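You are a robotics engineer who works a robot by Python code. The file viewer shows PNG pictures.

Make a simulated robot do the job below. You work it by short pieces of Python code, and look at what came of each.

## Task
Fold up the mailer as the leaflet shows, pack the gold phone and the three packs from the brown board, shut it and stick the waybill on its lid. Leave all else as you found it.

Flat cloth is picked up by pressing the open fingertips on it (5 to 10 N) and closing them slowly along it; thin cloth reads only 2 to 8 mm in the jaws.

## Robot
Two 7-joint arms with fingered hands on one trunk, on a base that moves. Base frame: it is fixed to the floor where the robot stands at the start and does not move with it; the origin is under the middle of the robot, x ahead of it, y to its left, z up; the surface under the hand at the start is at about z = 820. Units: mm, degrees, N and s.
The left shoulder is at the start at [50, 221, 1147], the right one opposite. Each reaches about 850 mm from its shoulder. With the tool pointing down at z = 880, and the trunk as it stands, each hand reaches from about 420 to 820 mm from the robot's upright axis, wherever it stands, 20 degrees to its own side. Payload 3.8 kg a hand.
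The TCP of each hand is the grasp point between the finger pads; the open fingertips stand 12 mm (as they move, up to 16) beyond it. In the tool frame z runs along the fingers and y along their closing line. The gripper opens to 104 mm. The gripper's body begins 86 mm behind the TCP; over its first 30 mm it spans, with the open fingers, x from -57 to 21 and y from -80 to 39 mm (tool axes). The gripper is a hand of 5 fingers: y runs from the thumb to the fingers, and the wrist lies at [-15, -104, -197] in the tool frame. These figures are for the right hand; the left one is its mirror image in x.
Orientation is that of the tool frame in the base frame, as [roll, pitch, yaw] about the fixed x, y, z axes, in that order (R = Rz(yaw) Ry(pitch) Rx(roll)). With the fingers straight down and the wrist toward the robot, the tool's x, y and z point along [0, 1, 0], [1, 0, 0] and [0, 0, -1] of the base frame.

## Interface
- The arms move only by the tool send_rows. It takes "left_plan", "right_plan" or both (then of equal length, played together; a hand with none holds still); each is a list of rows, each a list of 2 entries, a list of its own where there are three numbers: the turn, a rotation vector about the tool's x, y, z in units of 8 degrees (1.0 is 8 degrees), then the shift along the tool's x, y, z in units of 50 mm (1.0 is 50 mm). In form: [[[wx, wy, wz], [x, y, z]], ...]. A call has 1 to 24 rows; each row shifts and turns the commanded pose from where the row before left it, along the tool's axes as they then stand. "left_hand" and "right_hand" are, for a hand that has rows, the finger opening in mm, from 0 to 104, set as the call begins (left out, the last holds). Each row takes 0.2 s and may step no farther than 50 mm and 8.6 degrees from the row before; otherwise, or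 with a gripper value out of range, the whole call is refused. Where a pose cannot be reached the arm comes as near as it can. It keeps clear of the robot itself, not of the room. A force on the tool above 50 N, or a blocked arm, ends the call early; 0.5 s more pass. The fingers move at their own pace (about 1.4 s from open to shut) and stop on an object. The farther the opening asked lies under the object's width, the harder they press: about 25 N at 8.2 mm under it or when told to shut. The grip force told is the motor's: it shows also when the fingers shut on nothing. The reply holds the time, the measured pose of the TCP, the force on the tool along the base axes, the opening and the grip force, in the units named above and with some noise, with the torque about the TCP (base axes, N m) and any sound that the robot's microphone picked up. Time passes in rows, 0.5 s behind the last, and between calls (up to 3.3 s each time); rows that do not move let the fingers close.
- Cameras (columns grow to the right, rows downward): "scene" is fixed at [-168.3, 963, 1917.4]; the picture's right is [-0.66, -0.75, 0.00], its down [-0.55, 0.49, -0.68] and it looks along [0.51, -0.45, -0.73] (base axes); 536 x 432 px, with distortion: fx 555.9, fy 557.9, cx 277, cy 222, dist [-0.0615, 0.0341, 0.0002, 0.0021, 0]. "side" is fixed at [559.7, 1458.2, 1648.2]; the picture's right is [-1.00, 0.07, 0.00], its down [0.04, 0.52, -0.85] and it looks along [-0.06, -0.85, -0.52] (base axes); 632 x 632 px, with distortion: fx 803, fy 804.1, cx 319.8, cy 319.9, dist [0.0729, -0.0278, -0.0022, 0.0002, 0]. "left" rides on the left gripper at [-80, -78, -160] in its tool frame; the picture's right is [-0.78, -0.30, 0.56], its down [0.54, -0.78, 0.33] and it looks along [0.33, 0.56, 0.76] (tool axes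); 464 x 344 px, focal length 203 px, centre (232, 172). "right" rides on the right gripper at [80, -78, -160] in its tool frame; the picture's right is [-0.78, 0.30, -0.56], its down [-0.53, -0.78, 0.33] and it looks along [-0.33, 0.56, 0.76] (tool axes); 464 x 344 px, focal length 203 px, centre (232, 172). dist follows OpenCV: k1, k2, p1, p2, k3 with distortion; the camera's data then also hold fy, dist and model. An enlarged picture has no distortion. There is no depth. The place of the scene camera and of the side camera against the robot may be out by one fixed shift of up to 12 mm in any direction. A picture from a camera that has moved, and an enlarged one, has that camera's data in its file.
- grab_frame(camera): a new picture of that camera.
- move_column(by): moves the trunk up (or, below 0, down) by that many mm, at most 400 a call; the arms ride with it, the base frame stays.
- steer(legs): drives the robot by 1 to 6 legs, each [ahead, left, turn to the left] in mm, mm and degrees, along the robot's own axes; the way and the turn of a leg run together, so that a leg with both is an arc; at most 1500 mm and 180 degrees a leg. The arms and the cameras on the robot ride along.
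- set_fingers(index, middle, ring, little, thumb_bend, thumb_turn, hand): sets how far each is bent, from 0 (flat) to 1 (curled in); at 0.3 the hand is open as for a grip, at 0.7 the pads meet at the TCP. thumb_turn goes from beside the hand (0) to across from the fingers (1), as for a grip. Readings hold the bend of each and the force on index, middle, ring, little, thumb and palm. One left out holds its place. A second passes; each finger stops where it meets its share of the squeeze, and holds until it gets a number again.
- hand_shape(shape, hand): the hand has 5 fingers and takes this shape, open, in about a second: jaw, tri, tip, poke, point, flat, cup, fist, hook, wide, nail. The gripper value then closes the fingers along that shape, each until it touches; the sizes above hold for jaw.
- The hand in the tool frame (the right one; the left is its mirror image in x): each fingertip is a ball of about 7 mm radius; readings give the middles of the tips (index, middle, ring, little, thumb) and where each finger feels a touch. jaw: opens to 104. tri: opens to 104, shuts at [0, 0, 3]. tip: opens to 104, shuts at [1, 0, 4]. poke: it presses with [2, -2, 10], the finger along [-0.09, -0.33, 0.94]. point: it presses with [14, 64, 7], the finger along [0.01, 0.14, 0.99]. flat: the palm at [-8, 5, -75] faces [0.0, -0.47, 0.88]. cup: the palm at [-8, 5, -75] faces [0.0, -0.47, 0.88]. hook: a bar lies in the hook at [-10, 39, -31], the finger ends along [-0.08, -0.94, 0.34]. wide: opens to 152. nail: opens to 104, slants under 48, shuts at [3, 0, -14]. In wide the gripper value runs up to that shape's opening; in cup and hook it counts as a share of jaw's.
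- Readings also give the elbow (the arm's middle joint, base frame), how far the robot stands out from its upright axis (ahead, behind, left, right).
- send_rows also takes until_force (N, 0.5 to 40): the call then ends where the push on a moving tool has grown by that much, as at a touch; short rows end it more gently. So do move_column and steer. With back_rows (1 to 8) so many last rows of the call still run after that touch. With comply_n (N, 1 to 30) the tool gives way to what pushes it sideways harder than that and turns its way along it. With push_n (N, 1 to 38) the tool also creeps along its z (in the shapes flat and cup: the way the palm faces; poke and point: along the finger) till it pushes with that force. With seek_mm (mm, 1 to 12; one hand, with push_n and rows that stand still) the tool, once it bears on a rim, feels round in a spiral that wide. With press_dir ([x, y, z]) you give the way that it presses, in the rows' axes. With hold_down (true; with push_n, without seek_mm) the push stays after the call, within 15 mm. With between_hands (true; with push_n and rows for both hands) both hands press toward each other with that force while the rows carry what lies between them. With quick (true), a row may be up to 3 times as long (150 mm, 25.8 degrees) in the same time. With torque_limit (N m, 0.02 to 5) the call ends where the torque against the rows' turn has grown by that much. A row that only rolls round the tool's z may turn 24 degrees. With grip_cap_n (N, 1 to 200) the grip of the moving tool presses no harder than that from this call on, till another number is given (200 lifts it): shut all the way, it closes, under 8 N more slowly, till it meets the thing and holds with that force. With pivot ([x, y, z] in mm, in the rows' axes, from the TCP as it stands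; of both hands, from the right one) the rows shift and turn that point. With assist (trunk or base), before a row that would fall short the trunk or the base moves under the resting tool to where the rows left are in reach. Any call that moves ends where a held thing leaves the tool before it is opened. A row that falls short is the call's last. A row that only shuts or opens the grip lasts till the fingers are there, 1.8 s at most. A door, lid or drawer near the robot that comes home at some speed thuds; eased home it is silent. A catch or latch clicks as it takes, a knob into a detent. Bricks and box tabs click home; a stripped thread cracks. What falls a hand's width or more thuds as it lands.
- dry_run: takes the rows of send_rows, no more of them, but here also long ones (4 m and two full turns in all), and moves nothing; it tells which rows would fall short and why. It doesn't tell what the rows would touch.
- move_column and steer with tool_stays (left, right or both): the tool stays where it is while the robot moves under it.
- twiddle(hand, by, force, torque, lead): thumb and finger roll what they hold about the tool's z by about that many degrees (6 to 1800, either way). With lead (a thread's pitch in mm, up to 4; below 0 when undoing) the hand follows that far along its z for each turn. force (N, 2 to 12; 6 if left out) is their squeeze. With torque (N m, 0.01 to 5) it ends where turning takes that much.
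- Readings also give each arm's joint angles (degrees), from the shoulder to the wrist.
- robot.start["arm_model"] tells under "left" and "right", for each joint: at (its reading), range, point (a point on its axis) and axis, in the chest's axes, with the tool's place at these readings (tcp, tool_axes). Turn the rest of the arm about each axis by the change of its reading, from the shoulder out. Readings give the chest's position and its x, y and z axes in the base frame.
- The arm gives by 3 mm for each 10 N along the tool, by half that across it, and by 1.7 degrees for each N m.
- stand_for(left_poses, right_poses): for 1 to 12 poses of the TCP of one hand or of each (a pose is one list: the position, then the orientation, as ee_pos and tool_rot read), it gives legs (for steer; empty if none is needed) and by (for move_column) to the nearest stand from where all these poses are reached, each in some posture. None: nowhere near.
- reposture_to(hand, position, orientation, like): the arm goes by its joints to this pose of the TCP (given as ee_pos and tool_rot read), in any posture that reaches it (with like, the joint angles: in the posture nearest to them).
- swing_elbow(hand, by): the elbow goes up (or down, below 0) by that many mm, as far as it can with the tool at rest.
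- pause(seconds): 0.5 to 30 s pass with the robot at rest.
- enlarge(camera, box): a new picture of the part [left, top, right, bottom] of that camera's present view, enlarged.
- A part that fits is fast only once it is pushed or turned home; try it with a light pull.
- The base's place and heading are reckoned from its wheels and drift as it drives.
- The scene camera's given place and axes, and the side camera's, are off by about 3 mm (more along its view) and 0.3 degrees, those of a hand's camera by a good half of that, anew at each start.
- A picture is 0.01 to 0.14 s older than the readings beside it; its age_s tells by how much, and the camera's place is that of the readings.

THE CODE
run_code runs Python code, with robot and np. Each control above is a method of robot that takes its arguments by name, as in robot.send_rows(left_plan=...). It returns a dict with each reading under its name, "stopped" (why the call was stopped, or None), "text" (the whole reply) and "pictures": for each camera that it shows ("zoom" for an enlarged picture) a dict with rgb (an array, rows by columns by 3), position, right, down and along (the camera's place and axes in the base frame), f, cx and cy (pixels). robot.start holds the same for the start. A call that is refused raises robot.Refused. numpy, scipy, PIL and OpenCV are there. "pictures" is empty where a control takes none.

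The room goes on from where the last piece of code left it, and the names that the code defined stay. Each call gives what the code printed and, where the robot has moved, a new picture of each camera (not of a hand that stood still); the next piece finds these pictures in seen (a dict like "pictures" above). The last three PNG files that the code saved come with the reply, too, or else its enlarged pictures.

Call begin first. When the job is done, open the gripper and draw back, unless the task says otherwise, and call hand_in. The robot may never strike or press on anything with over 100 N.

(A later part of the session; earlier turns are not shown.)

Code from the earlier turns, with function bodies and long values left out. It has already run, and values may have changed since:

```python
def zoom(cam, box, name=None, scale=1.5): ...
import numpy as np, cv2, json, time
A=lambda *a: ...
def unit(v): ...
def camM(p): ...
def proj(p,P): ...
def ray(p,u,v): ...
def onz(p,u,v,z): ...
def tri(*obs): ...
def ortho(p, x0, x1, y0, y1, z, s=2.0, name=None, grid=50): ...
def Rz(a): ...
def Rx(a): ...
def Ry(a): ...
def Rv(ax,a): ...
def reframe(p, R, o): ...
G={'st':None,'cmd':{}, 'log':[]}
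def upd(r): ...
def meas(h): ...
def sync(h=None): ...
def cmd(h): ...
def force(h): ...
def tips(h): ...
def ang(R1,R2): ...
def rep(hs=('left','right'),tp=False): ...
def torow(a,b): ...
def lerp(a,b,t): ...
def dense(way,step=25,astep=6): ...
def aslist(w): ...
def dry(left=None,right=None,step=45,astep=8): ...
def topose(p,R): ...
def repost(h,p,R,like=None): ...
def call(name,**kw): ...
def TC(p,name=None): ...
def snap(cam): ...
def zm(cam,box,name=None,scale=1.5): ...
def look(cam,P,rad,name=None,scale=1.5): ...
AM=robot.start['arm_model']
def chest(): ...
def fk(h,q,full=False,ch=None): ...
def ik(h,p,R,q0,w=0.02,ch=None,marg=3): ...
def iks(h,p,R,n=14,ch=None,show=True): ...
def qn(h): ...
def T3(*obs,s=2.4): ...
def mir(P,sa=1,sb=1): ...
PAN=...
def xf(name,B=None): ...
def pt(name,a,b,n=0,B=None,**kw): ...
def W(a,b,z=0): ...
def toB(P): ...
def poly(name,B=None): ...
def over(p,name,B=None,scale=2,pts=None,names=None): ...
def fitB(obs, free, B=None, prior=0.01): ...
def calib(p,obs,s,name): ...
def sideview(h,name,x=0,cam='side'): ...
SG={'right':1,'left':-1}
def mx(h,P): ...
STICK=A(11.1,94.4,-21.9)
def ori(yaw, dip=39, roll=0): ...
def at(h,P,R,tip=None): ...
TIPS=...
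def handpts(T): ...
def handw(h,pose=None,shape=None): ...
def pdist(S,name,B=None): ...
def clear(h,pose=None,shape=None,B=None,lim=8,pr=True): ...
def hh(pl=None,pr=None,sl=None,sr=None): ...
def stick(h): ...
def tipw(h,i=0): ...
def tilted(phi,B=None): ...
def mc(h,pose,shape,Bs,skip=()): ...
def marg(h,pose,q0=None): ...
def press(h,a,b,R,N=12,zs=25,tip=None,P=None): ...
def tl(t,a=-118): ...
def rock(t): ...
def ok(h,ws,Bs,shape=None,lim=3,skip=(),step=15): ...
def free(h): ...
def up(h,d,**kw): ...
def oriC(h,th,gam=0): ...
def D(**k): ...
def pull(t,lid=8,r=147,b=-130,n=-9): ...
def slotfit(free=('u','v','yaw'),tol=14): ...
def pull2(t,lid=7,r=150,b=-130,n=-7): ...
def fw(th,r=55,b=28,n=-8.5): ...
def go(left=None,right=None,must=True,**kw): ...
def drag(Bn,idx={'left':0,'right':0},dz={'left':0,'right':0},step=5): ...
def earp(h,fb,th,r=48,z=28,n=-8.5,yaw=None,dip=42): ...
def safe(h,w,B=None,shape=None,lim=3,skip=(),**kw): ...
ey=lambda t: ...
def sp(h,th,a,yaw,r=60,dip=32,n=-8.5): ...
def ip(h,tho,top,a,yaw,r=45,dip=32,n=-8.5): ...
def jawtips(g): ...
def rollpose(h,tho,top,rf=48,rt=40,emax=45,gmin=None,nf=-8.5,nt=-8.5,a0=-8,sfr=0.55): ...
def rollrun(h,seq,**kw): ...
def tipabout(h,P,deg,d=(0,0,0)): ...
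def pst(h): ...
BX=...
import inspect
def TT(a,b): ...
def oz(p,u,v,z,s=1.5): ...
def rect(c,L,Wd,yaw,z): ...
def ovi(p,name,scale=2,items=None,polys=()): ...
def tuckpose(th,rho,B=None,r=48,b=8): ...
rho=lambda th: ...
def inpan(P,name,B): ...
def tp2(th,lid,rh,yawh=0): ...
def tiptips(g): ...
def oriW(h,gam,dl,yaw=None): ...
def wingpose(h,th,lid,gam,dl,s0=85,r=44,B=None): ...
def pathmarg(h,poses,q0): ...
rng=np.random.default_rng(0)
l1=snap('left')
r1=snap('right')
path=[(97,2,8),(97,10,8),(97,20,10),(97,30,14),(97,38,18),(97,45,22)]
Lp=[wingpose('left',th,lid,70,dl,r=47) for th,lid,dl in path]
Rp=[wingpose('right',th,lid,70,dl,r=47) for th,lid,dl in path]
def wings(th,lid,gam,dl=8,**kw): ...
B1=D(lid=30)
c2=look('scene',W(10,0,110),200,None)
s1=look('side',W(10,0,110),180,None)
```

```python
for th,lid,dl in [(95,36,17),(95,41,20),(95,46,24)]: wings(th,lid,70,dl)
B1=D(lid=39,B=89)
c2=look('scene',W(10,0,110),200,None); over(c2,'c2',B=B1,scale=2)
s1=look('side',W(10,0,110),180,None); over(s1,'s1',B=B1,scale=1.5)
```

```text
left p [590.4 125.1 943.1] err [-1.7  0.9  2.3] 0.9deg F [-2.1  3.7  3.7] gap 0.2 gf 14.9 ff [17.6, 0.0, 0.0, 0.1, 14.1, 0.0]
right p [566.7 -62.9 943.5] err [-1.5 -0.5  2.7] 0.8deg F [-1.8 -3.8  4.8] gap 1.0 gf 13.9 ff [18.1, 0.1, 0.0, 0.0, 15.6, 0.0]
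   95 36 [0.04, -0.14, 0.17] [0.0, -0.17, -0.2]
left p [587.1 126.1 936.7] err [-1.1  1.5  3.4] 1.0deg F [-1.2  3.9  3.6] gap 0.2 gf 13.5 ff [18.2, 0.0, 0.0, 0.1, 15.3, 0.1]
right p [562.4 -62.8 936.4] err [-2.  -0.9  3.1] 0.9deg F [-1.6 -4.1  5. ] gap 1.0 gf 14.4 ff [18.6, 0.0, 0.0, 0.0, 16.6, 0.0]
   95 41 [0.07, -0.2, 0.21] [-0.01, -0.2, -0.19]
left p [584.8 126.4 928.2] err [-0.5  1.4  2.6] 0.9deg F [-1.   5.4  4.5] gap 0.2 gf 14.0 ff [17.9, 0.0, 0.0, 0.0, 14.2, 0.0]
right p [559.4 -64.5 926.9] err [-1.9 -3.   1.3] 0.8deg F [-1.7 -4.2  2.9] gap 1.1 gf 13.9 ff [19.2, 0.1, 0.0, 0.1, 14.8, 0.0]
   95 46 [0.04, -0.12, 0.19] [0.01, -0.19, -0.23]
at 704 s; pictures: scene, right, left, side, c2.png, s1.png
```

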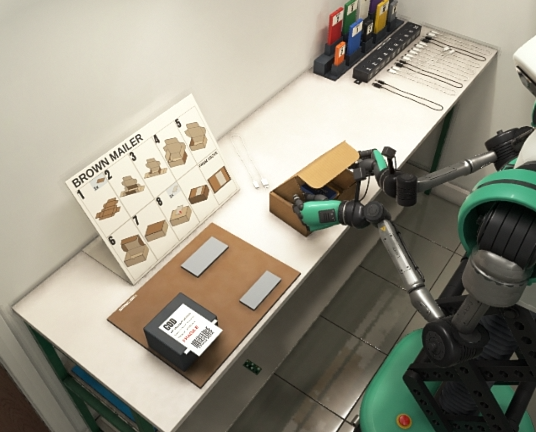

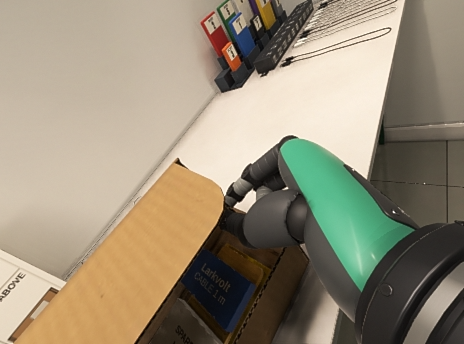

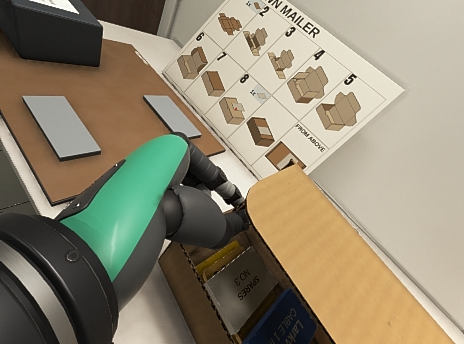

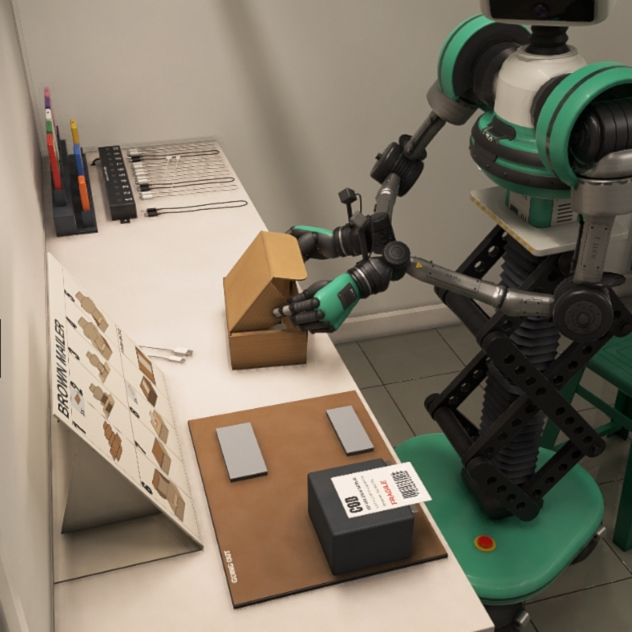

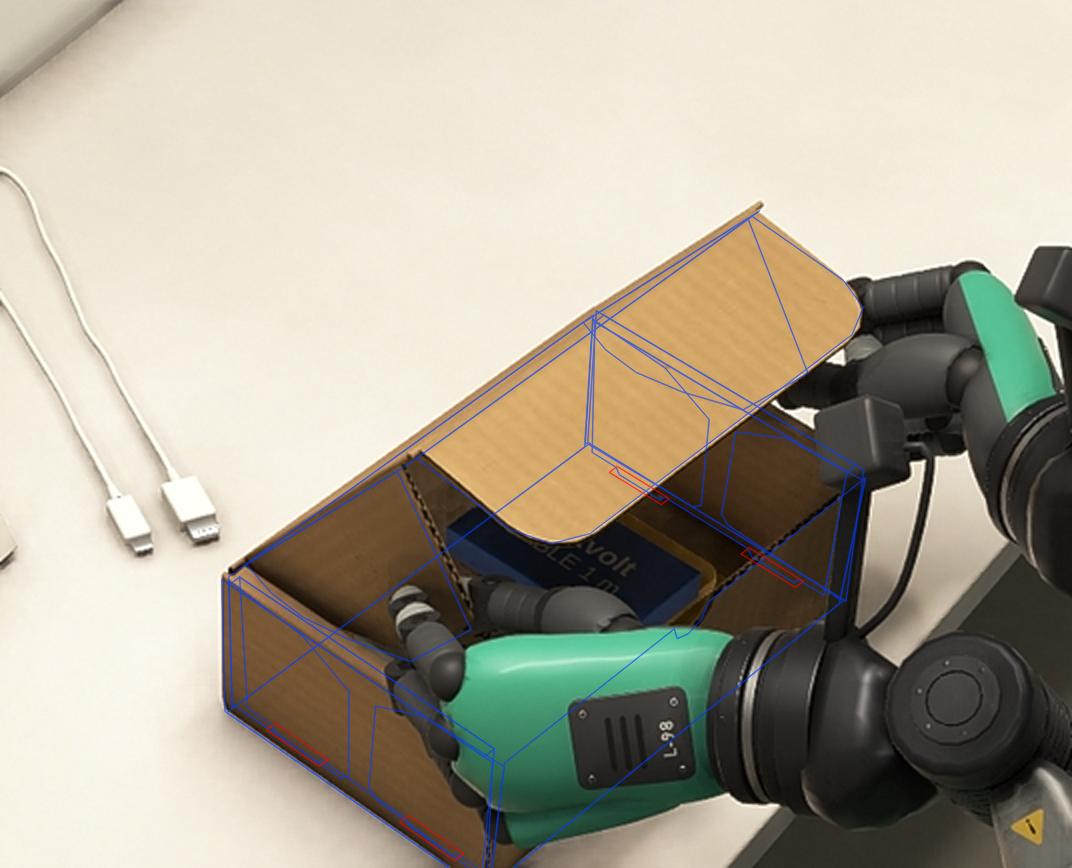

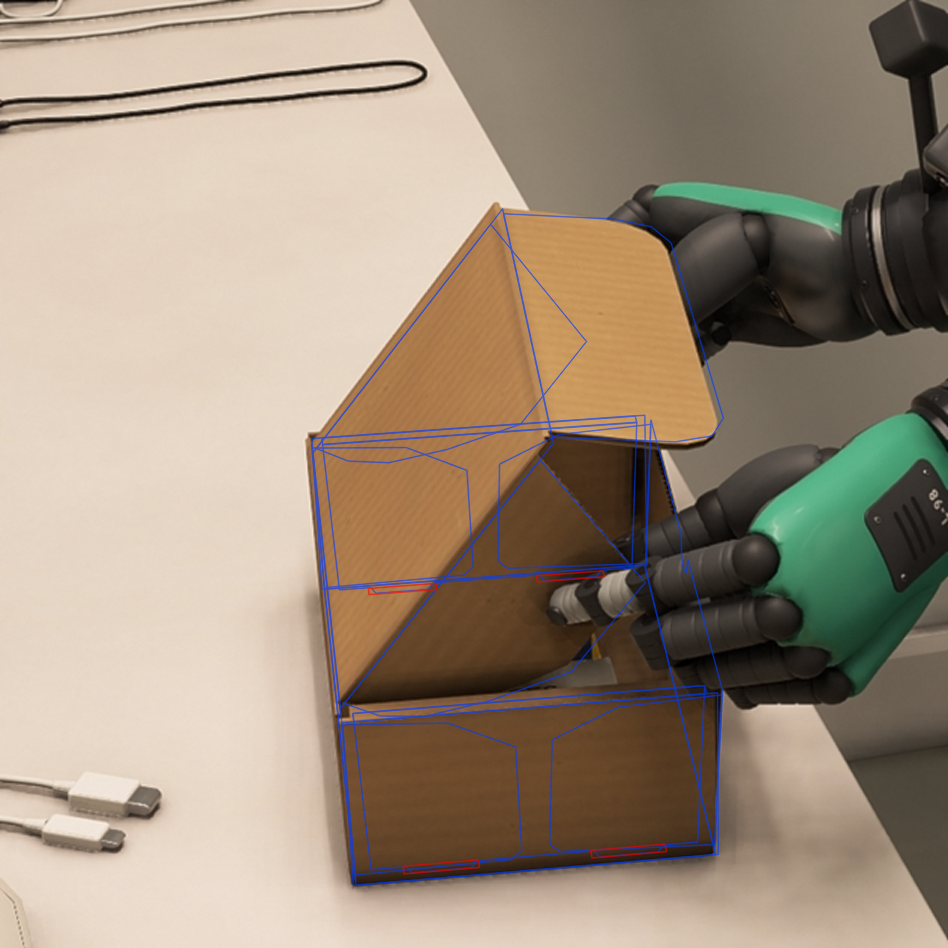

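```python
wings(90,46,70,24)
BX.update(lid=40,B=88.5,tuck=61,wL=89,wR=89)
p,R=cmd('right')
TIPS['tip']=[[1.3,18,3.5],[-9,-4,-52],[-25,-7,-60],[-36,-8,-65],[0,-18,3]]
go(right=(p,R),rg=22,hold=5,grip_cap_n=200)
pst('right')
sync('right'); p,R=cmd('right'); d=Rz(BX['yaw'])@A(-1,-0.3,0.1)
w=[(p+d*25,R),(p+d*50+A(0,-5,0),R),(p+d*75+A(0,-50,5),R),(p+d*75+A(0,-150,60),R)]
safe('right',w,shape='tip',lim=0,step=12)
rep('left')
c2=look('scene',W(10,0,110),200,None); over(c2,'c2',scale=2)
s1=look('side',W(10,0,110),180,None); over(s1,'s1',scale=1.5)
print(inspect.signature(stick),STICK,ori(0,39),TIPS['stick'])
```

```text
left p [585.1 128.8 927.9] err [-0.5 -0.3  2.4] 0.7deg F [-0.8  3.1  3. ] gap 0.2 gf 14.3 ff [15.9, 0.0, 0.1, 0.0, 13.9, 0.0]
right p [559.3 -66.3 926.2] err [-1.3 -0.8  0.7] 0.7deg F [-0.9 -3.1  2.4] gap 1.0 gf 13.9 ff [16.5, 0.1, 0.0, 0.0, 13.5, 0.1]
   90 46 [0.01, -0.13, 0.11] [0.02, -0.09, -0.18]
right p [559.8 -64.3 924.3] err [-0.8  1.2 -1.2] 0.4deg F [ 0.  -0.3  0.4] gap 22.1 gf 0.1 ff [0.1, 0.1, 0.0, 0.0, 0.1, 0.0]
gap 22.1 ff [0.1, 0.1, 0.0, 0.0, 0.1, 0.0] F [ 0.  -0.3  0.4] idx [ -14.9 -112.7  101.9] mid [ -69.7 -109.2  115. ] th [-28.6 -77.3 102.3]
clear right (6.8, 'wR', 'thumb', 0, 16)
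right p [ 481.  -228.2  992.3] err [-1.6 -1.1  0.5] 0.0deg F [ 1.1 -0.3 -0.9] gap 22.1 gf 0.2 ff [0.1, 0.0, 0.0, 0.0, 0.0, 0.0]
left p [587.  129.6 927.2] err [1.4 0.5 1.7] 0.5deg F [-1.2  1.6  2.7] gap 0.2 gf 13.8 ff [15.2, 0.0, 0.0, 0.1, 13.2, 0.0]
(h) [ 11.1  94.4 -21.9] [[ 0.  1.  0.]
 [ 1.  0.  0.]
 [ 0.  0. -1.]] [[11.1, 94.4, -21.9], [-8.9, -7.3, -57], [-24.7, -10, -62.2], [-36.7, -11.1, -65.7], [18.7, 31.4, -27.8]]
at 712 s; pictures: scene, right, left, side, c2.png, s1.png
```

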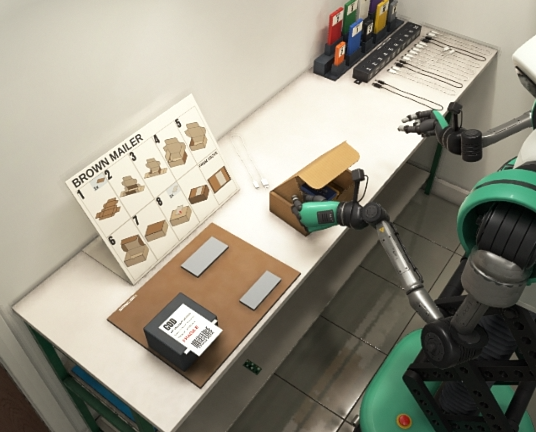

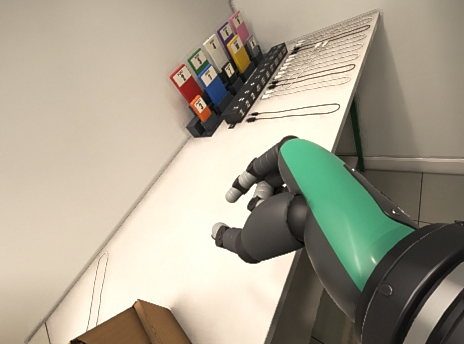

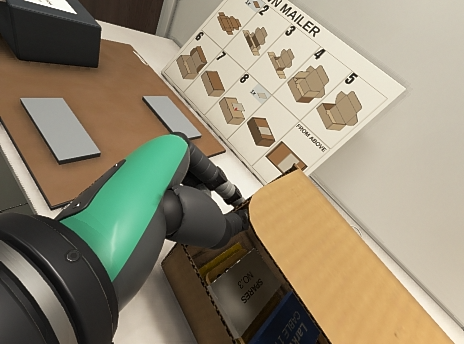

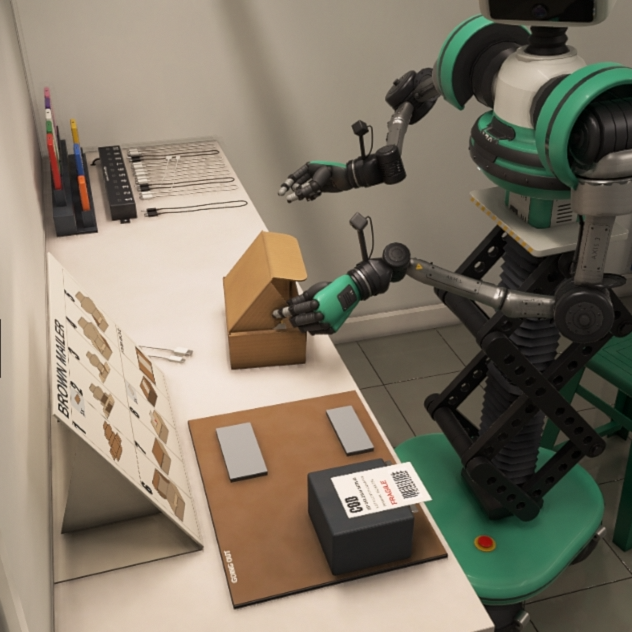

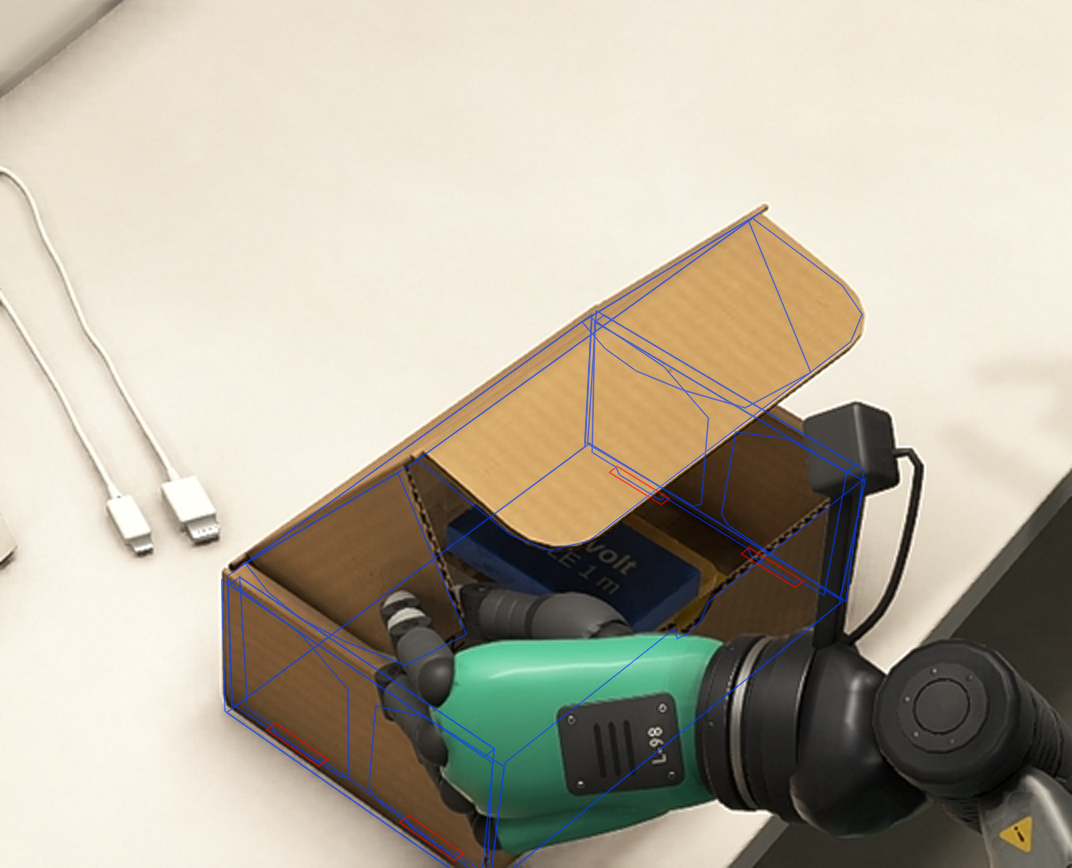

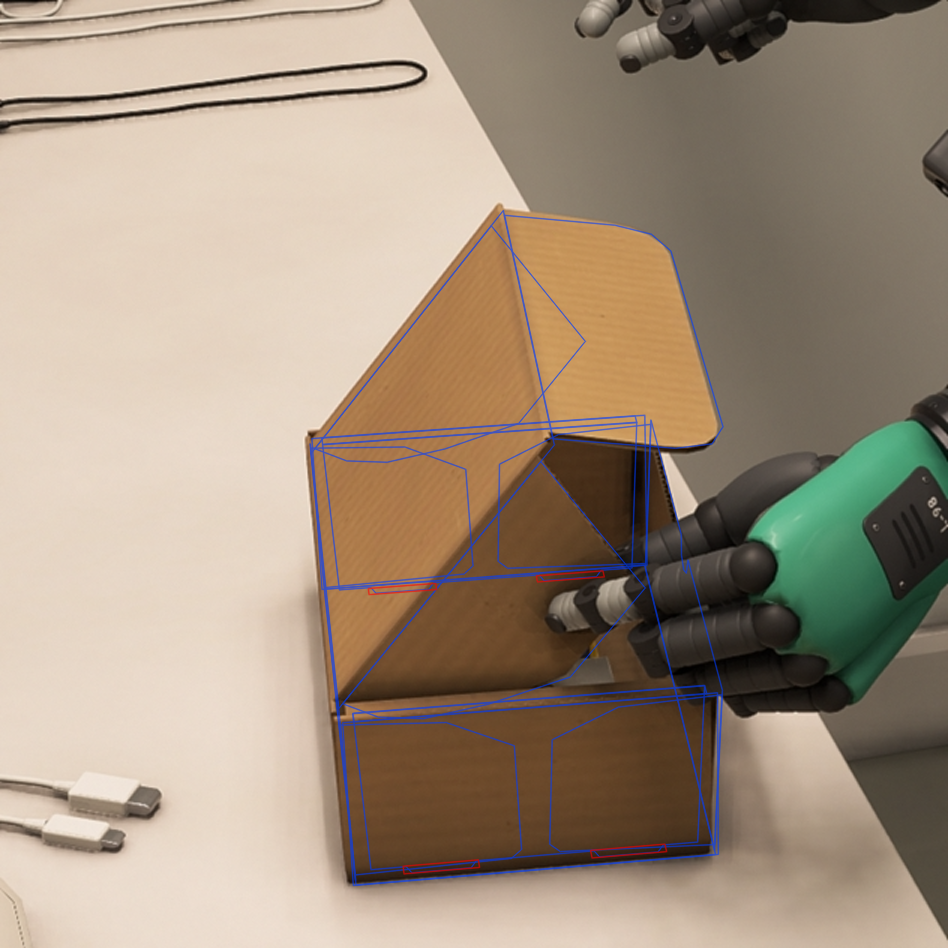

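```python
stick('right'); sync('right')
RP=ori(BX['yaw']+30,38); RLd=ori(BX['yaw']-70,58)
def pushT(lid,th,r=47,b=-12,n=-8,R=None): return at('right',pt('tuck',268+r,b,n,D(lid=lid,tuck=th)),RP if R is None else R)
def pushL(lid,s=108,b=22,n=-8,R=None): return at('left',pt('lid',137.5+s,b,n,D(lid=lid)),RLd if R is None else R)
sq=[(40,61),(40,70),(42,85),(46,101),(55,101),(63,101),(68,101)]
for lid,th in sq:
    PR_,PL_=pushT(lid,th),pushL(lid); B1=D(lid=lid,tuck=th)
    print(lid,th,toB(pt('tuck',332,0,-1.5,B1)),mc('right',PR_,'stick',[B1],skip=('tuck',)),mc('left',PL_,'stick',[B1],skip=('lid',)),hh(PL_,PR_,'stick','stick'))
print(hh(meas('left'),pushT(40,61),'tip','stick'))
for h,poses in (('right',[pushT(*s) for s in sq]),('left',[pushL(l) for l in (40,55,70,90)])):
    res=[pathmarg(h,poses,qn(h))]
    for k in range(6):
        rg=np.array(AM[h]['range']); q0=rg[:,0]+(rg[:,1]-rg[:,0])*(0.15+0.7*rng.random(7)); q0[:4]=[60,50,-60,90]
        res.append(pathmarg(h,poses,q0))
    print(h,res[0]); res.sort(key=lambda x:-x[0])
    for r_ in res[:3]: print('  ',r_)
print(qn('right'),qn('left'))
```

```text
40 61 [-75.8  -0.  164.3] (31.5, 'tuck', 'mid') (5.7, 'tuck', 'thumb') (62.6, 'idx', 'idx')
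40 70 [-73.6  -0.  154.5] (34.3, 'tuck', 'mid') (6.2, 'tuck', 'thumb') (61.7, 'idx', 'idx')
42 85 [-68.9   0.  134.6] (39.5, 'lid', 'idx') (6.8, 'tuck', 'thumb') (58.7, 'idx', 'idx')
46 101 [-60.1  -0.  112.5] (38.2, 'lid', 'idx') (7.8, 'lid', 'thumb') (54.6, 'idx', 'idx')
55 101 [-65.   -0.   91.8] (31.1, 'F', 'idx') (10.9, 'tuck', 'thumb') (54.6, 'idx', 'idx')
63 101 [-66.5  -0.   73. ] (11.9, 'F', 'idx') (13.9, 'lid', 'thumb') (54.6, 'idx', 'idx')
68 101 [-66.1   0.   61.2] (-0.1, 'F', 'idx') (15.4, 'tuck', 'idx') (54.6, 'idx', 'idx')
(84.2, 'cam', 'palm')
right (-41.0, array([   6.,   -2.,  -34.,  132.,  161.,   96., -169.]), array([  -5.,    2.,  -32.,  125.,  161.,   78., -169.]))
   (13.0, array([ 62.,  48., -74., 131.,  38., -77.,  58.]), array([ 53.,  47., -81., 125.,  23., -68.,  61.]))
   (13.0, array([ 62.,  47., -73., 131.,  38., -77.,  58.]), array([ 53.,  47., -81., 125.,  23., -68.,  61.]))
   (13.0, array([ 74.,  49., -85., 131.,  41., -72.,  64.]), array([ 64.,  47., -92., 125.,  25., -65.,  68.]))
left (17.0, array([ 62.,  21., -42.,  74.,  62., -98., -42.]), array([ 49.,  27., -43.,  86.,  60., -92., -39.]))
   (40.0, array([ 88.,  33., -86.,  74.,  96., -75., -37.]), array([ 81.,  39., -90.,  86.,  91., -66., -33.]))
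   (38.0, array([ 87.,  32., -84.,  74.,  95., -77., -37.]), array([ 79.,  39., -87.,  86.,  89., -68., -33.]))
   (36.0, array([ 83.,  32., -78.,  74.,  90., -79., -37.]), array([ 75.,  39., -81.,  86.,  86., -71., -33.]))
[ 12.3  65.9 -50.3 140.7 153.   90.7 -10.9] [  1.2  11.9 -29.4 110.9 -45.9 -54.  132.7]
at 714 s; pictures: scene, right, side
```

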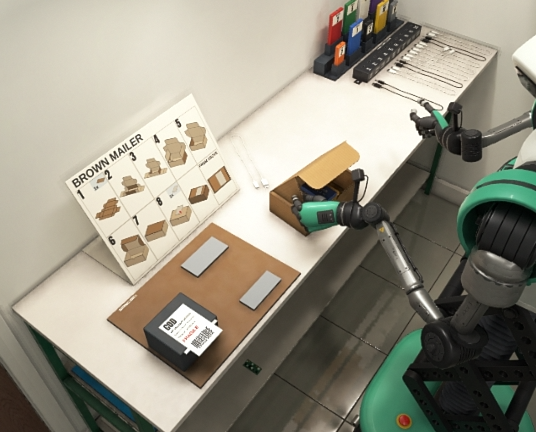

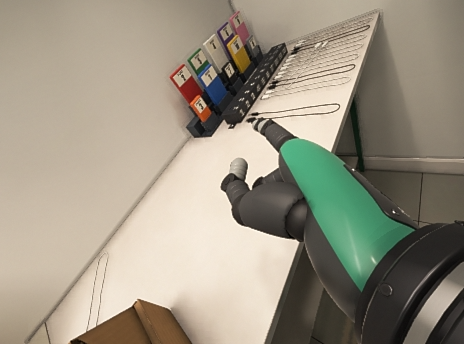

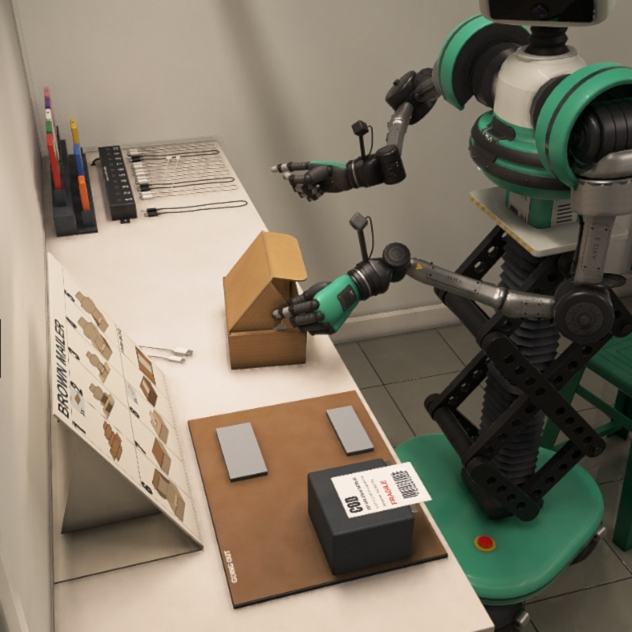

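```python
RP=ori(BX['yaw']+45,40)
print(pathmarg('right',[pushT(*s) for s in sq],[62,48,-74,125,45,-70,45]))
p,R=meas('right'); go(right=(A(500,-330,1040),R),step=35)
Pp=(A(490,-330,1060),RP); q,e=ik('right',Pp[0],Pp[1],np.array([62,60,-74,125,55,-70,30.])); print(q,e)
repost('right',Pp[0],Pp[1],like=[float(x) for x in q])
P1=pushT(40,61,n=-30)
w=[(P1[0]+A(-10,-60,30),RP),P1]
print(min(hh(meas('left'),P,'tip','stick')[0] for P in dense({'right':w},15,8)['right']))
safe('right',w,shape='stick',step=30)
r1=look('right',W(-40,0,140),150,None); over(r1,'r1',scale=2.4)
print(G['st']['right_fingertips'])
```

```text
(17.0, array([ 64.,  53., -71., 127.,  53., -66.,  36.]), array([ 54.,  52., -77., 121.,  39., -56.,  38.]))
right p [ 501.1 -331.1 1039.4] err [ 1.1 -1.1 -0.6] 0.6deg F [-0.5  0.4 -0.5] gap 50.7 gf 0.1 ff [0.0, 0.0, 0.0, 0.0, 0.0, 0.1]
[ 72.5  91.8 -66.  111.6 103.7 -58.7 -20.5] 0.0232847956671181
right p [ 491.  -331.  1061.2] err [0. 0. 0.] 0.0deg F [ 0.3 -0.3 -0.5] gap 50.7 gf 0.1 ff [0.1, 0.0, 0.0, 0.0, 0.0, 0.1]
   tips [[559.8, -261.9, 1083.8], [491.7, -342.7, 1118.5], [499.0, -356.5, 1123.2], [507.4, -365.5, 1127.6], [504.3, -297.0, 1086.8]]
   q [47.7, 92.4, -41.1, 111.7, 104.7, -58.3, -20.6] elbow [ 102.6 -489.4 1244.6]
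92.0
clear right (21.8, 'tuck', 'idx', 20, 21)
right p [462.  -40.5 993.7] err [-1.6  1.2 -1.8] 0.3deg F [0.  0.5 0.2] gap 50.7 gf 0.0 ff [0.0, 0.0, 0.0, 0.1, 0.1, 0.0]
[[12.3, 96.4, -24.2], [-9.9, -7.5, -57.2], [-25.3, -10.2, -61.8], [-37.6, -9.2, -66.1], [18.6, 31.0, -26.2]]
at 724 s; pictures: scene, right, side, r1.png
```

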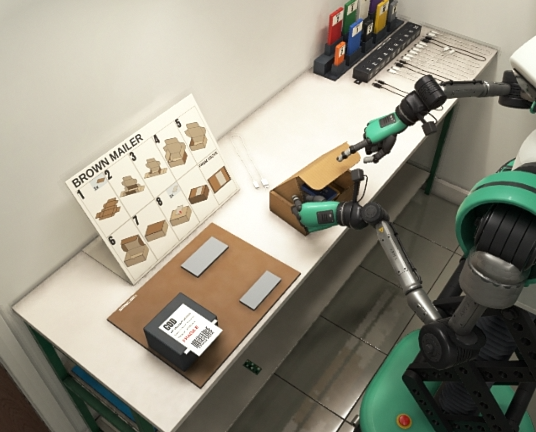

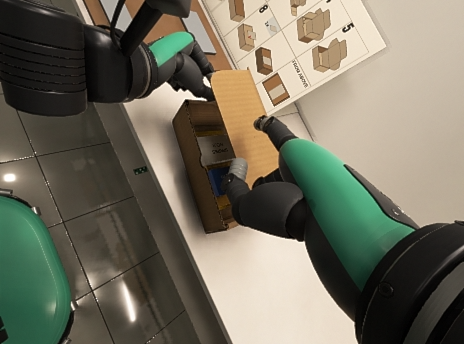

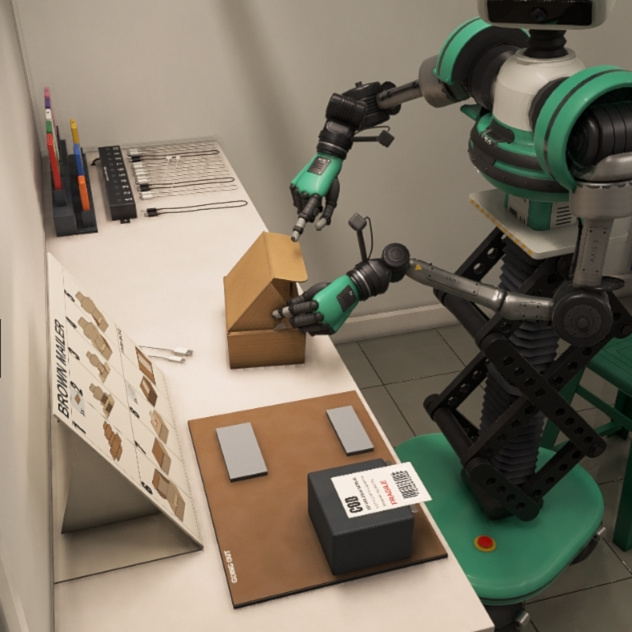

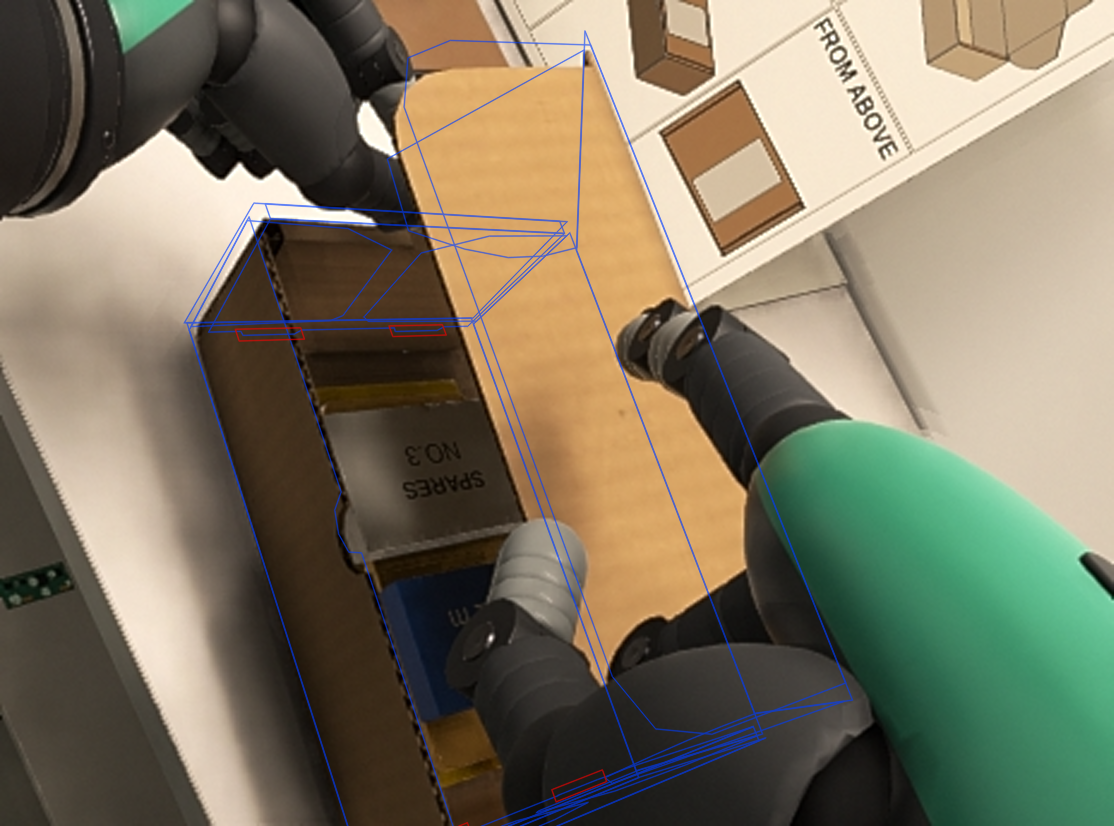

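```python
BX.update(v=BX['v']-6,u=BX['u']+1,yaw=-8,lid=41)
go(right=pushT(41,63),step=5); rep('left')
p,R=meas('left'); sync('left')
go(left=(p,R),lg=22,hold=5,grip_cap_n=200); rep('right')
p,R=cmd('left'); d=Rz(BX['yaw'])@A(-1,0.3,0.1)
s1=look('side',W(10,0,110),180,None); over(s1,'s0',scale=1.5)
pst('left')
w=[(p+d*25,R),(p+d*50+A(0,5,0),R),(p+d*70+A(0,50,5),R),(p+d*60+A(0,150,70),R)]
print(min(hh(P,meas('right'),'tip','stick')[0] for P in dense({'left':w},15,8)['left']))
safe('left',w,shape='tip',lim=-1,step=12)
rep('right')
s1=look('side',W(10,0,110),180,None); over(s1,'s1',scale=1.5)
r1=look('right',W(-40,0,140),150,None); over(r1,'r1',scale=2.4)
```

```text
right p [467.7 -48.7 970.9] err [ 1.2 -1.5  1. ] 0.4deg F [0.8 0.  1.4] gap 50.7 gf 0.0 ff [0.0, 0.0, 0.0, 0.0, 0.0, 0.0]
left p [585.9 128.8 925.2] err [ 0.3 -0.2 -0.3] 0.3deg F [-0.7 -0.1  1.5] gap 0.2 gf 13.9 ff [16.1, 0.0, 0.0, 0.1, 15.7, 0.1]
left p [585.8 128.8 925. ] err [-0.1 -0.1 -0.2] 0.3deg F [-0.9 -0.4  0. ] gap 23.5 gf 0.0 ff [0.0, 0.1, 0.0, 0.0, 0.1, 0.0]
right p [467.7 -48.7 970.9] err [ 1.2 -1.5  1. ] 0.4deg F [-0.5  0.   0.5] gap 54.5 gf 0.2 ff [0.3, 0.0, 0.1, 0.0, 0.0, 0.1]
gap 23.5 ff [0.0, 0.1, 0.0, 0.0, 0.1, 0.0] F [-0.9 -0.4  0. ] idx [-16.1 119.2 104.1] mid [-72.  114.8 115.5] th [-30.4  84.2 103.9]
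99.6
clear left (0.5, 'wL', 'thumb', 0, 16)
left p [ 529.   305.1 1000.1] err [ 0.1  0.1 -1.1] 0.3deg F [0.1 0.6 0.1] gap 23.5 gf 0.1 ff [0.0, 0.0, 0.0, 0.1, 0.0, 0.0]
right p [467.8 -48.6 971. ] err [ 1.3 -1.3  1.1] 0.3deg F [ 0.6 -1.4 -0.1] gap 51.9 gf 0.1 ff [0.3, 0.0, 0.0, 0.0, 0.0, 0.0]
at 734 s; pictures: scene, right, left, side, s0.png, s1.png, r1.png
```

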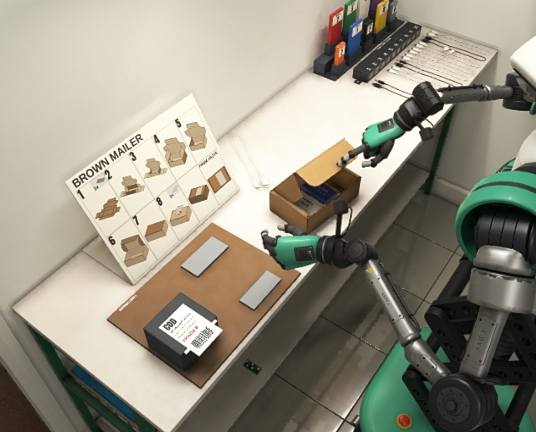

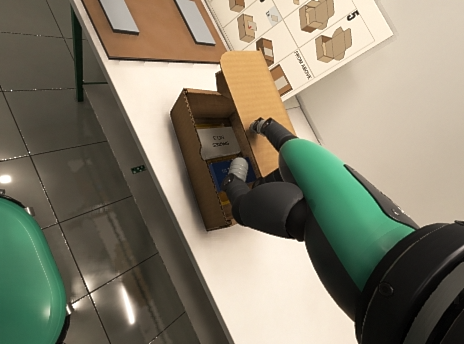

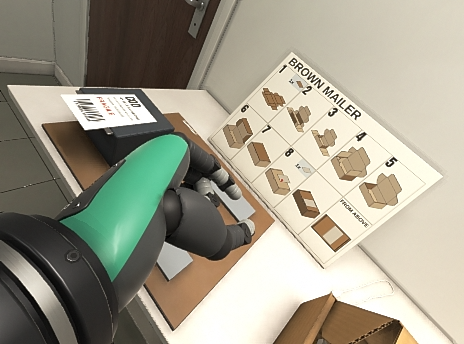

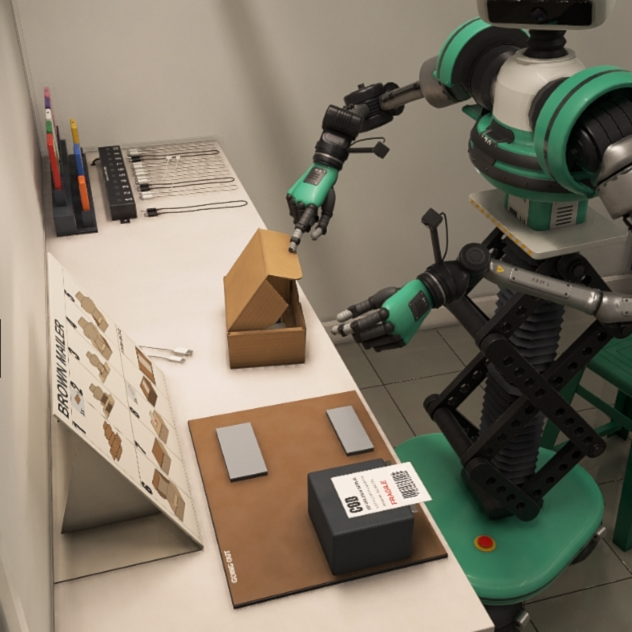

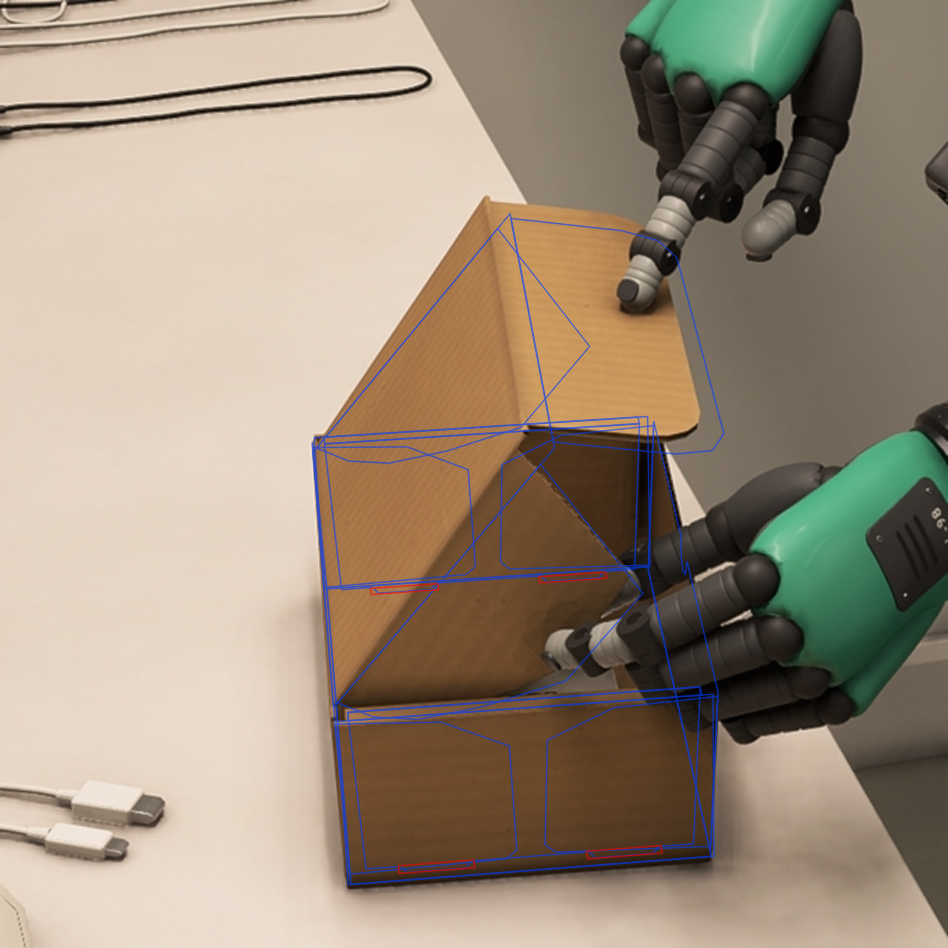

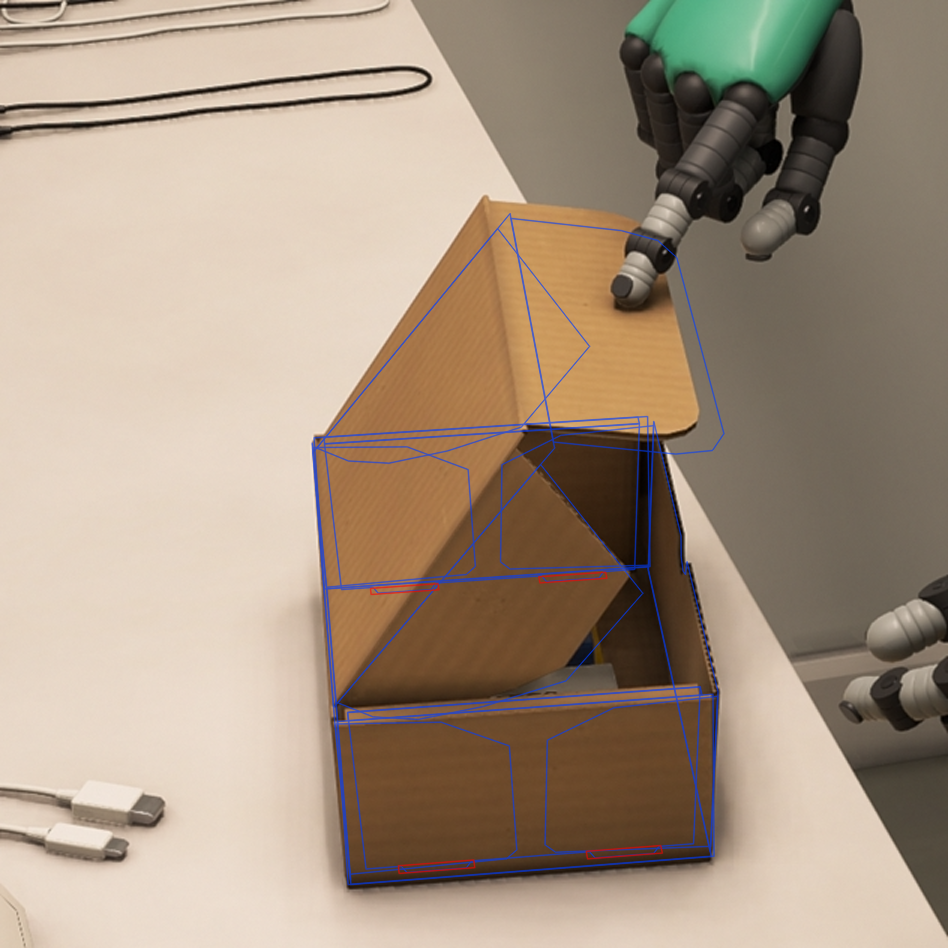

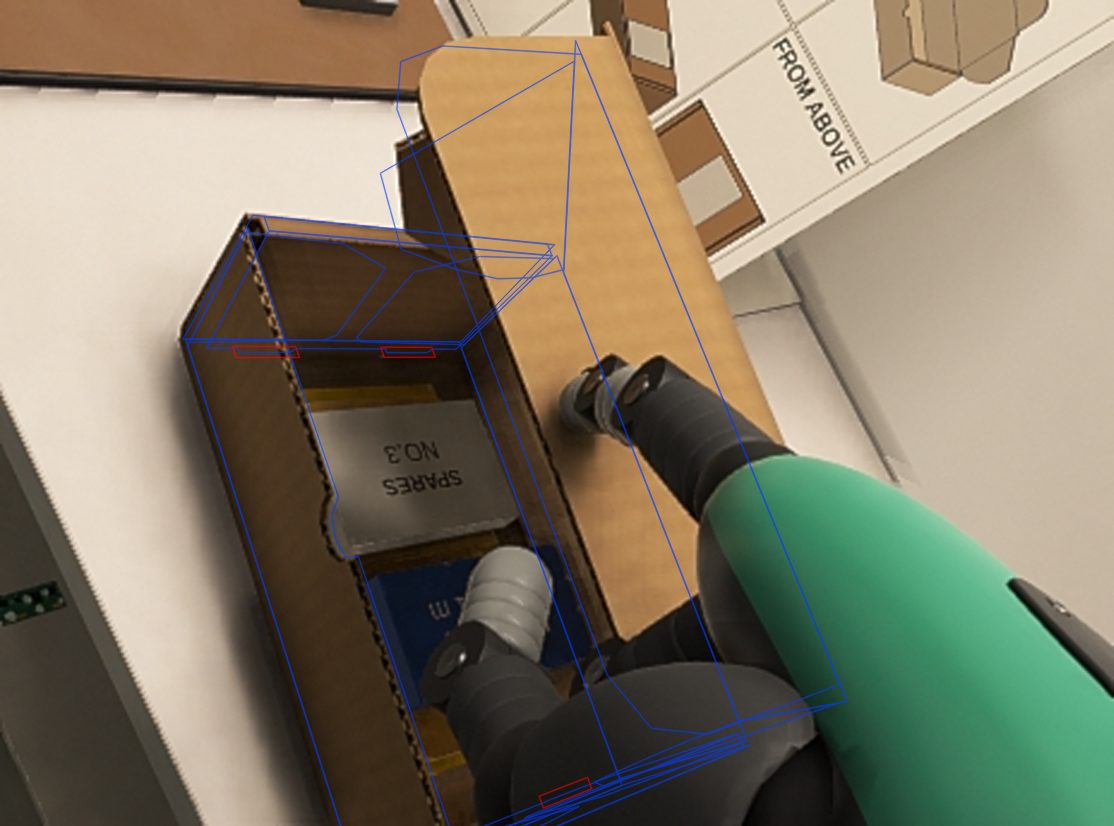

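```python
BX.update(lid=35.5,tuck=64,u=BX['u']-1)
stick('left'); sync('left')
RLd=ori(BX['yaw']-65,58)
p,R=meas('left'); go(left=(A(540,350,1060),R),step=35)
Pp=(A(560,330,1090),RLd); q,e=ik('left',Pp[0],Pp[1],np.array([88,50,-80,80,95,-70,-35.])); print(q,e)
repost('left',Pp[0],Pp[1],like=[float(x) for x in q])
P1=pushL(36,s=106,b=18,n=-28)
w=[(P1[0]+A(10,70,50),RLd),P1]
print(min(hh(P,meas('right'),'stick','stick')[0] for P in dense({'left':w},15,8)['left']))
safe('left',w,shape='stick',step=30)
l1=look('left',W(0,0,140),150,None); over(l1,'l1',scale=2.4)
s1=look('side',W(10,0,110),180,None); over(s1,'s1',scale=1.5)
print(G['st']['left_fingertips'],G['st']['right_fingertips'],inpan(tipw('right',0),'tuck',BX),inpan(tipw('left',0),'lid',BX))
```

```text
left p [ 540.   350.2 1062.1] err [-0.   0.2  2.1] 0.1deg F [ 0.6  0.7 -0.9] gap 50.9 gf 0.1 ff [0.0, 0.1, 0.1, 0.0, 0.1, 0.0]
[ 94.3  56.9 -78.1  82.1 102.  -90.3 -46.6] 0.0034503771146987723
left p [ 558.7  330.2 1090.8] err [0. 0. 0.] 0.0deg F [-0.2 -0.2 -1.1] gap 50.4 gf 0.1 ff [0.0, 0.0, 0.0, 0.2, 0.0, 0.0]
   tips [[576.1, 232.5, 1083.2], [571.3, 321.0, 1148.6], [585.2, 327.4, 1153.3], [597.7, 328.7, 1157.5], [552.1, 288.3, 1106.2]]
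   q [91.3, 57.0, -73.7, 82.6, 100.2, -91.8, -46.3] elbow [ 260.7  472.9 1235.4]
81.8
clear left (12.9, 'lid', 'thumb', 15, 16)
left p [ 614.   129.7 1003.7] err [ 1.  -1.9 -1.3] 0.3deg F [0.2 0.1 0.2] gap 50.4 gf 0.0 ff [0.1, 0.0, 0.0, 0.0, 0.0, 0.1]
[[-11.7, 95.7, -24.8], [9.5, -6.9, -58.7], [24.7, -10.4, -62.5], [37.0, -9.5, -67.2], [-18.4, 31.1, -27.0]] [[12.2, 100.3, -29.0], [-9.9, -7.5, -57.2], [-25.3, -10.2, -61.8], [-37.6, -9.2, -66.1], [18.6, 31.0, -26.2]] [319.8  -7.6  -5.3] [243.2  14.1 -29.1]
at 746 s; pictures: scene, right, left, side, l1.png, s1.png
```

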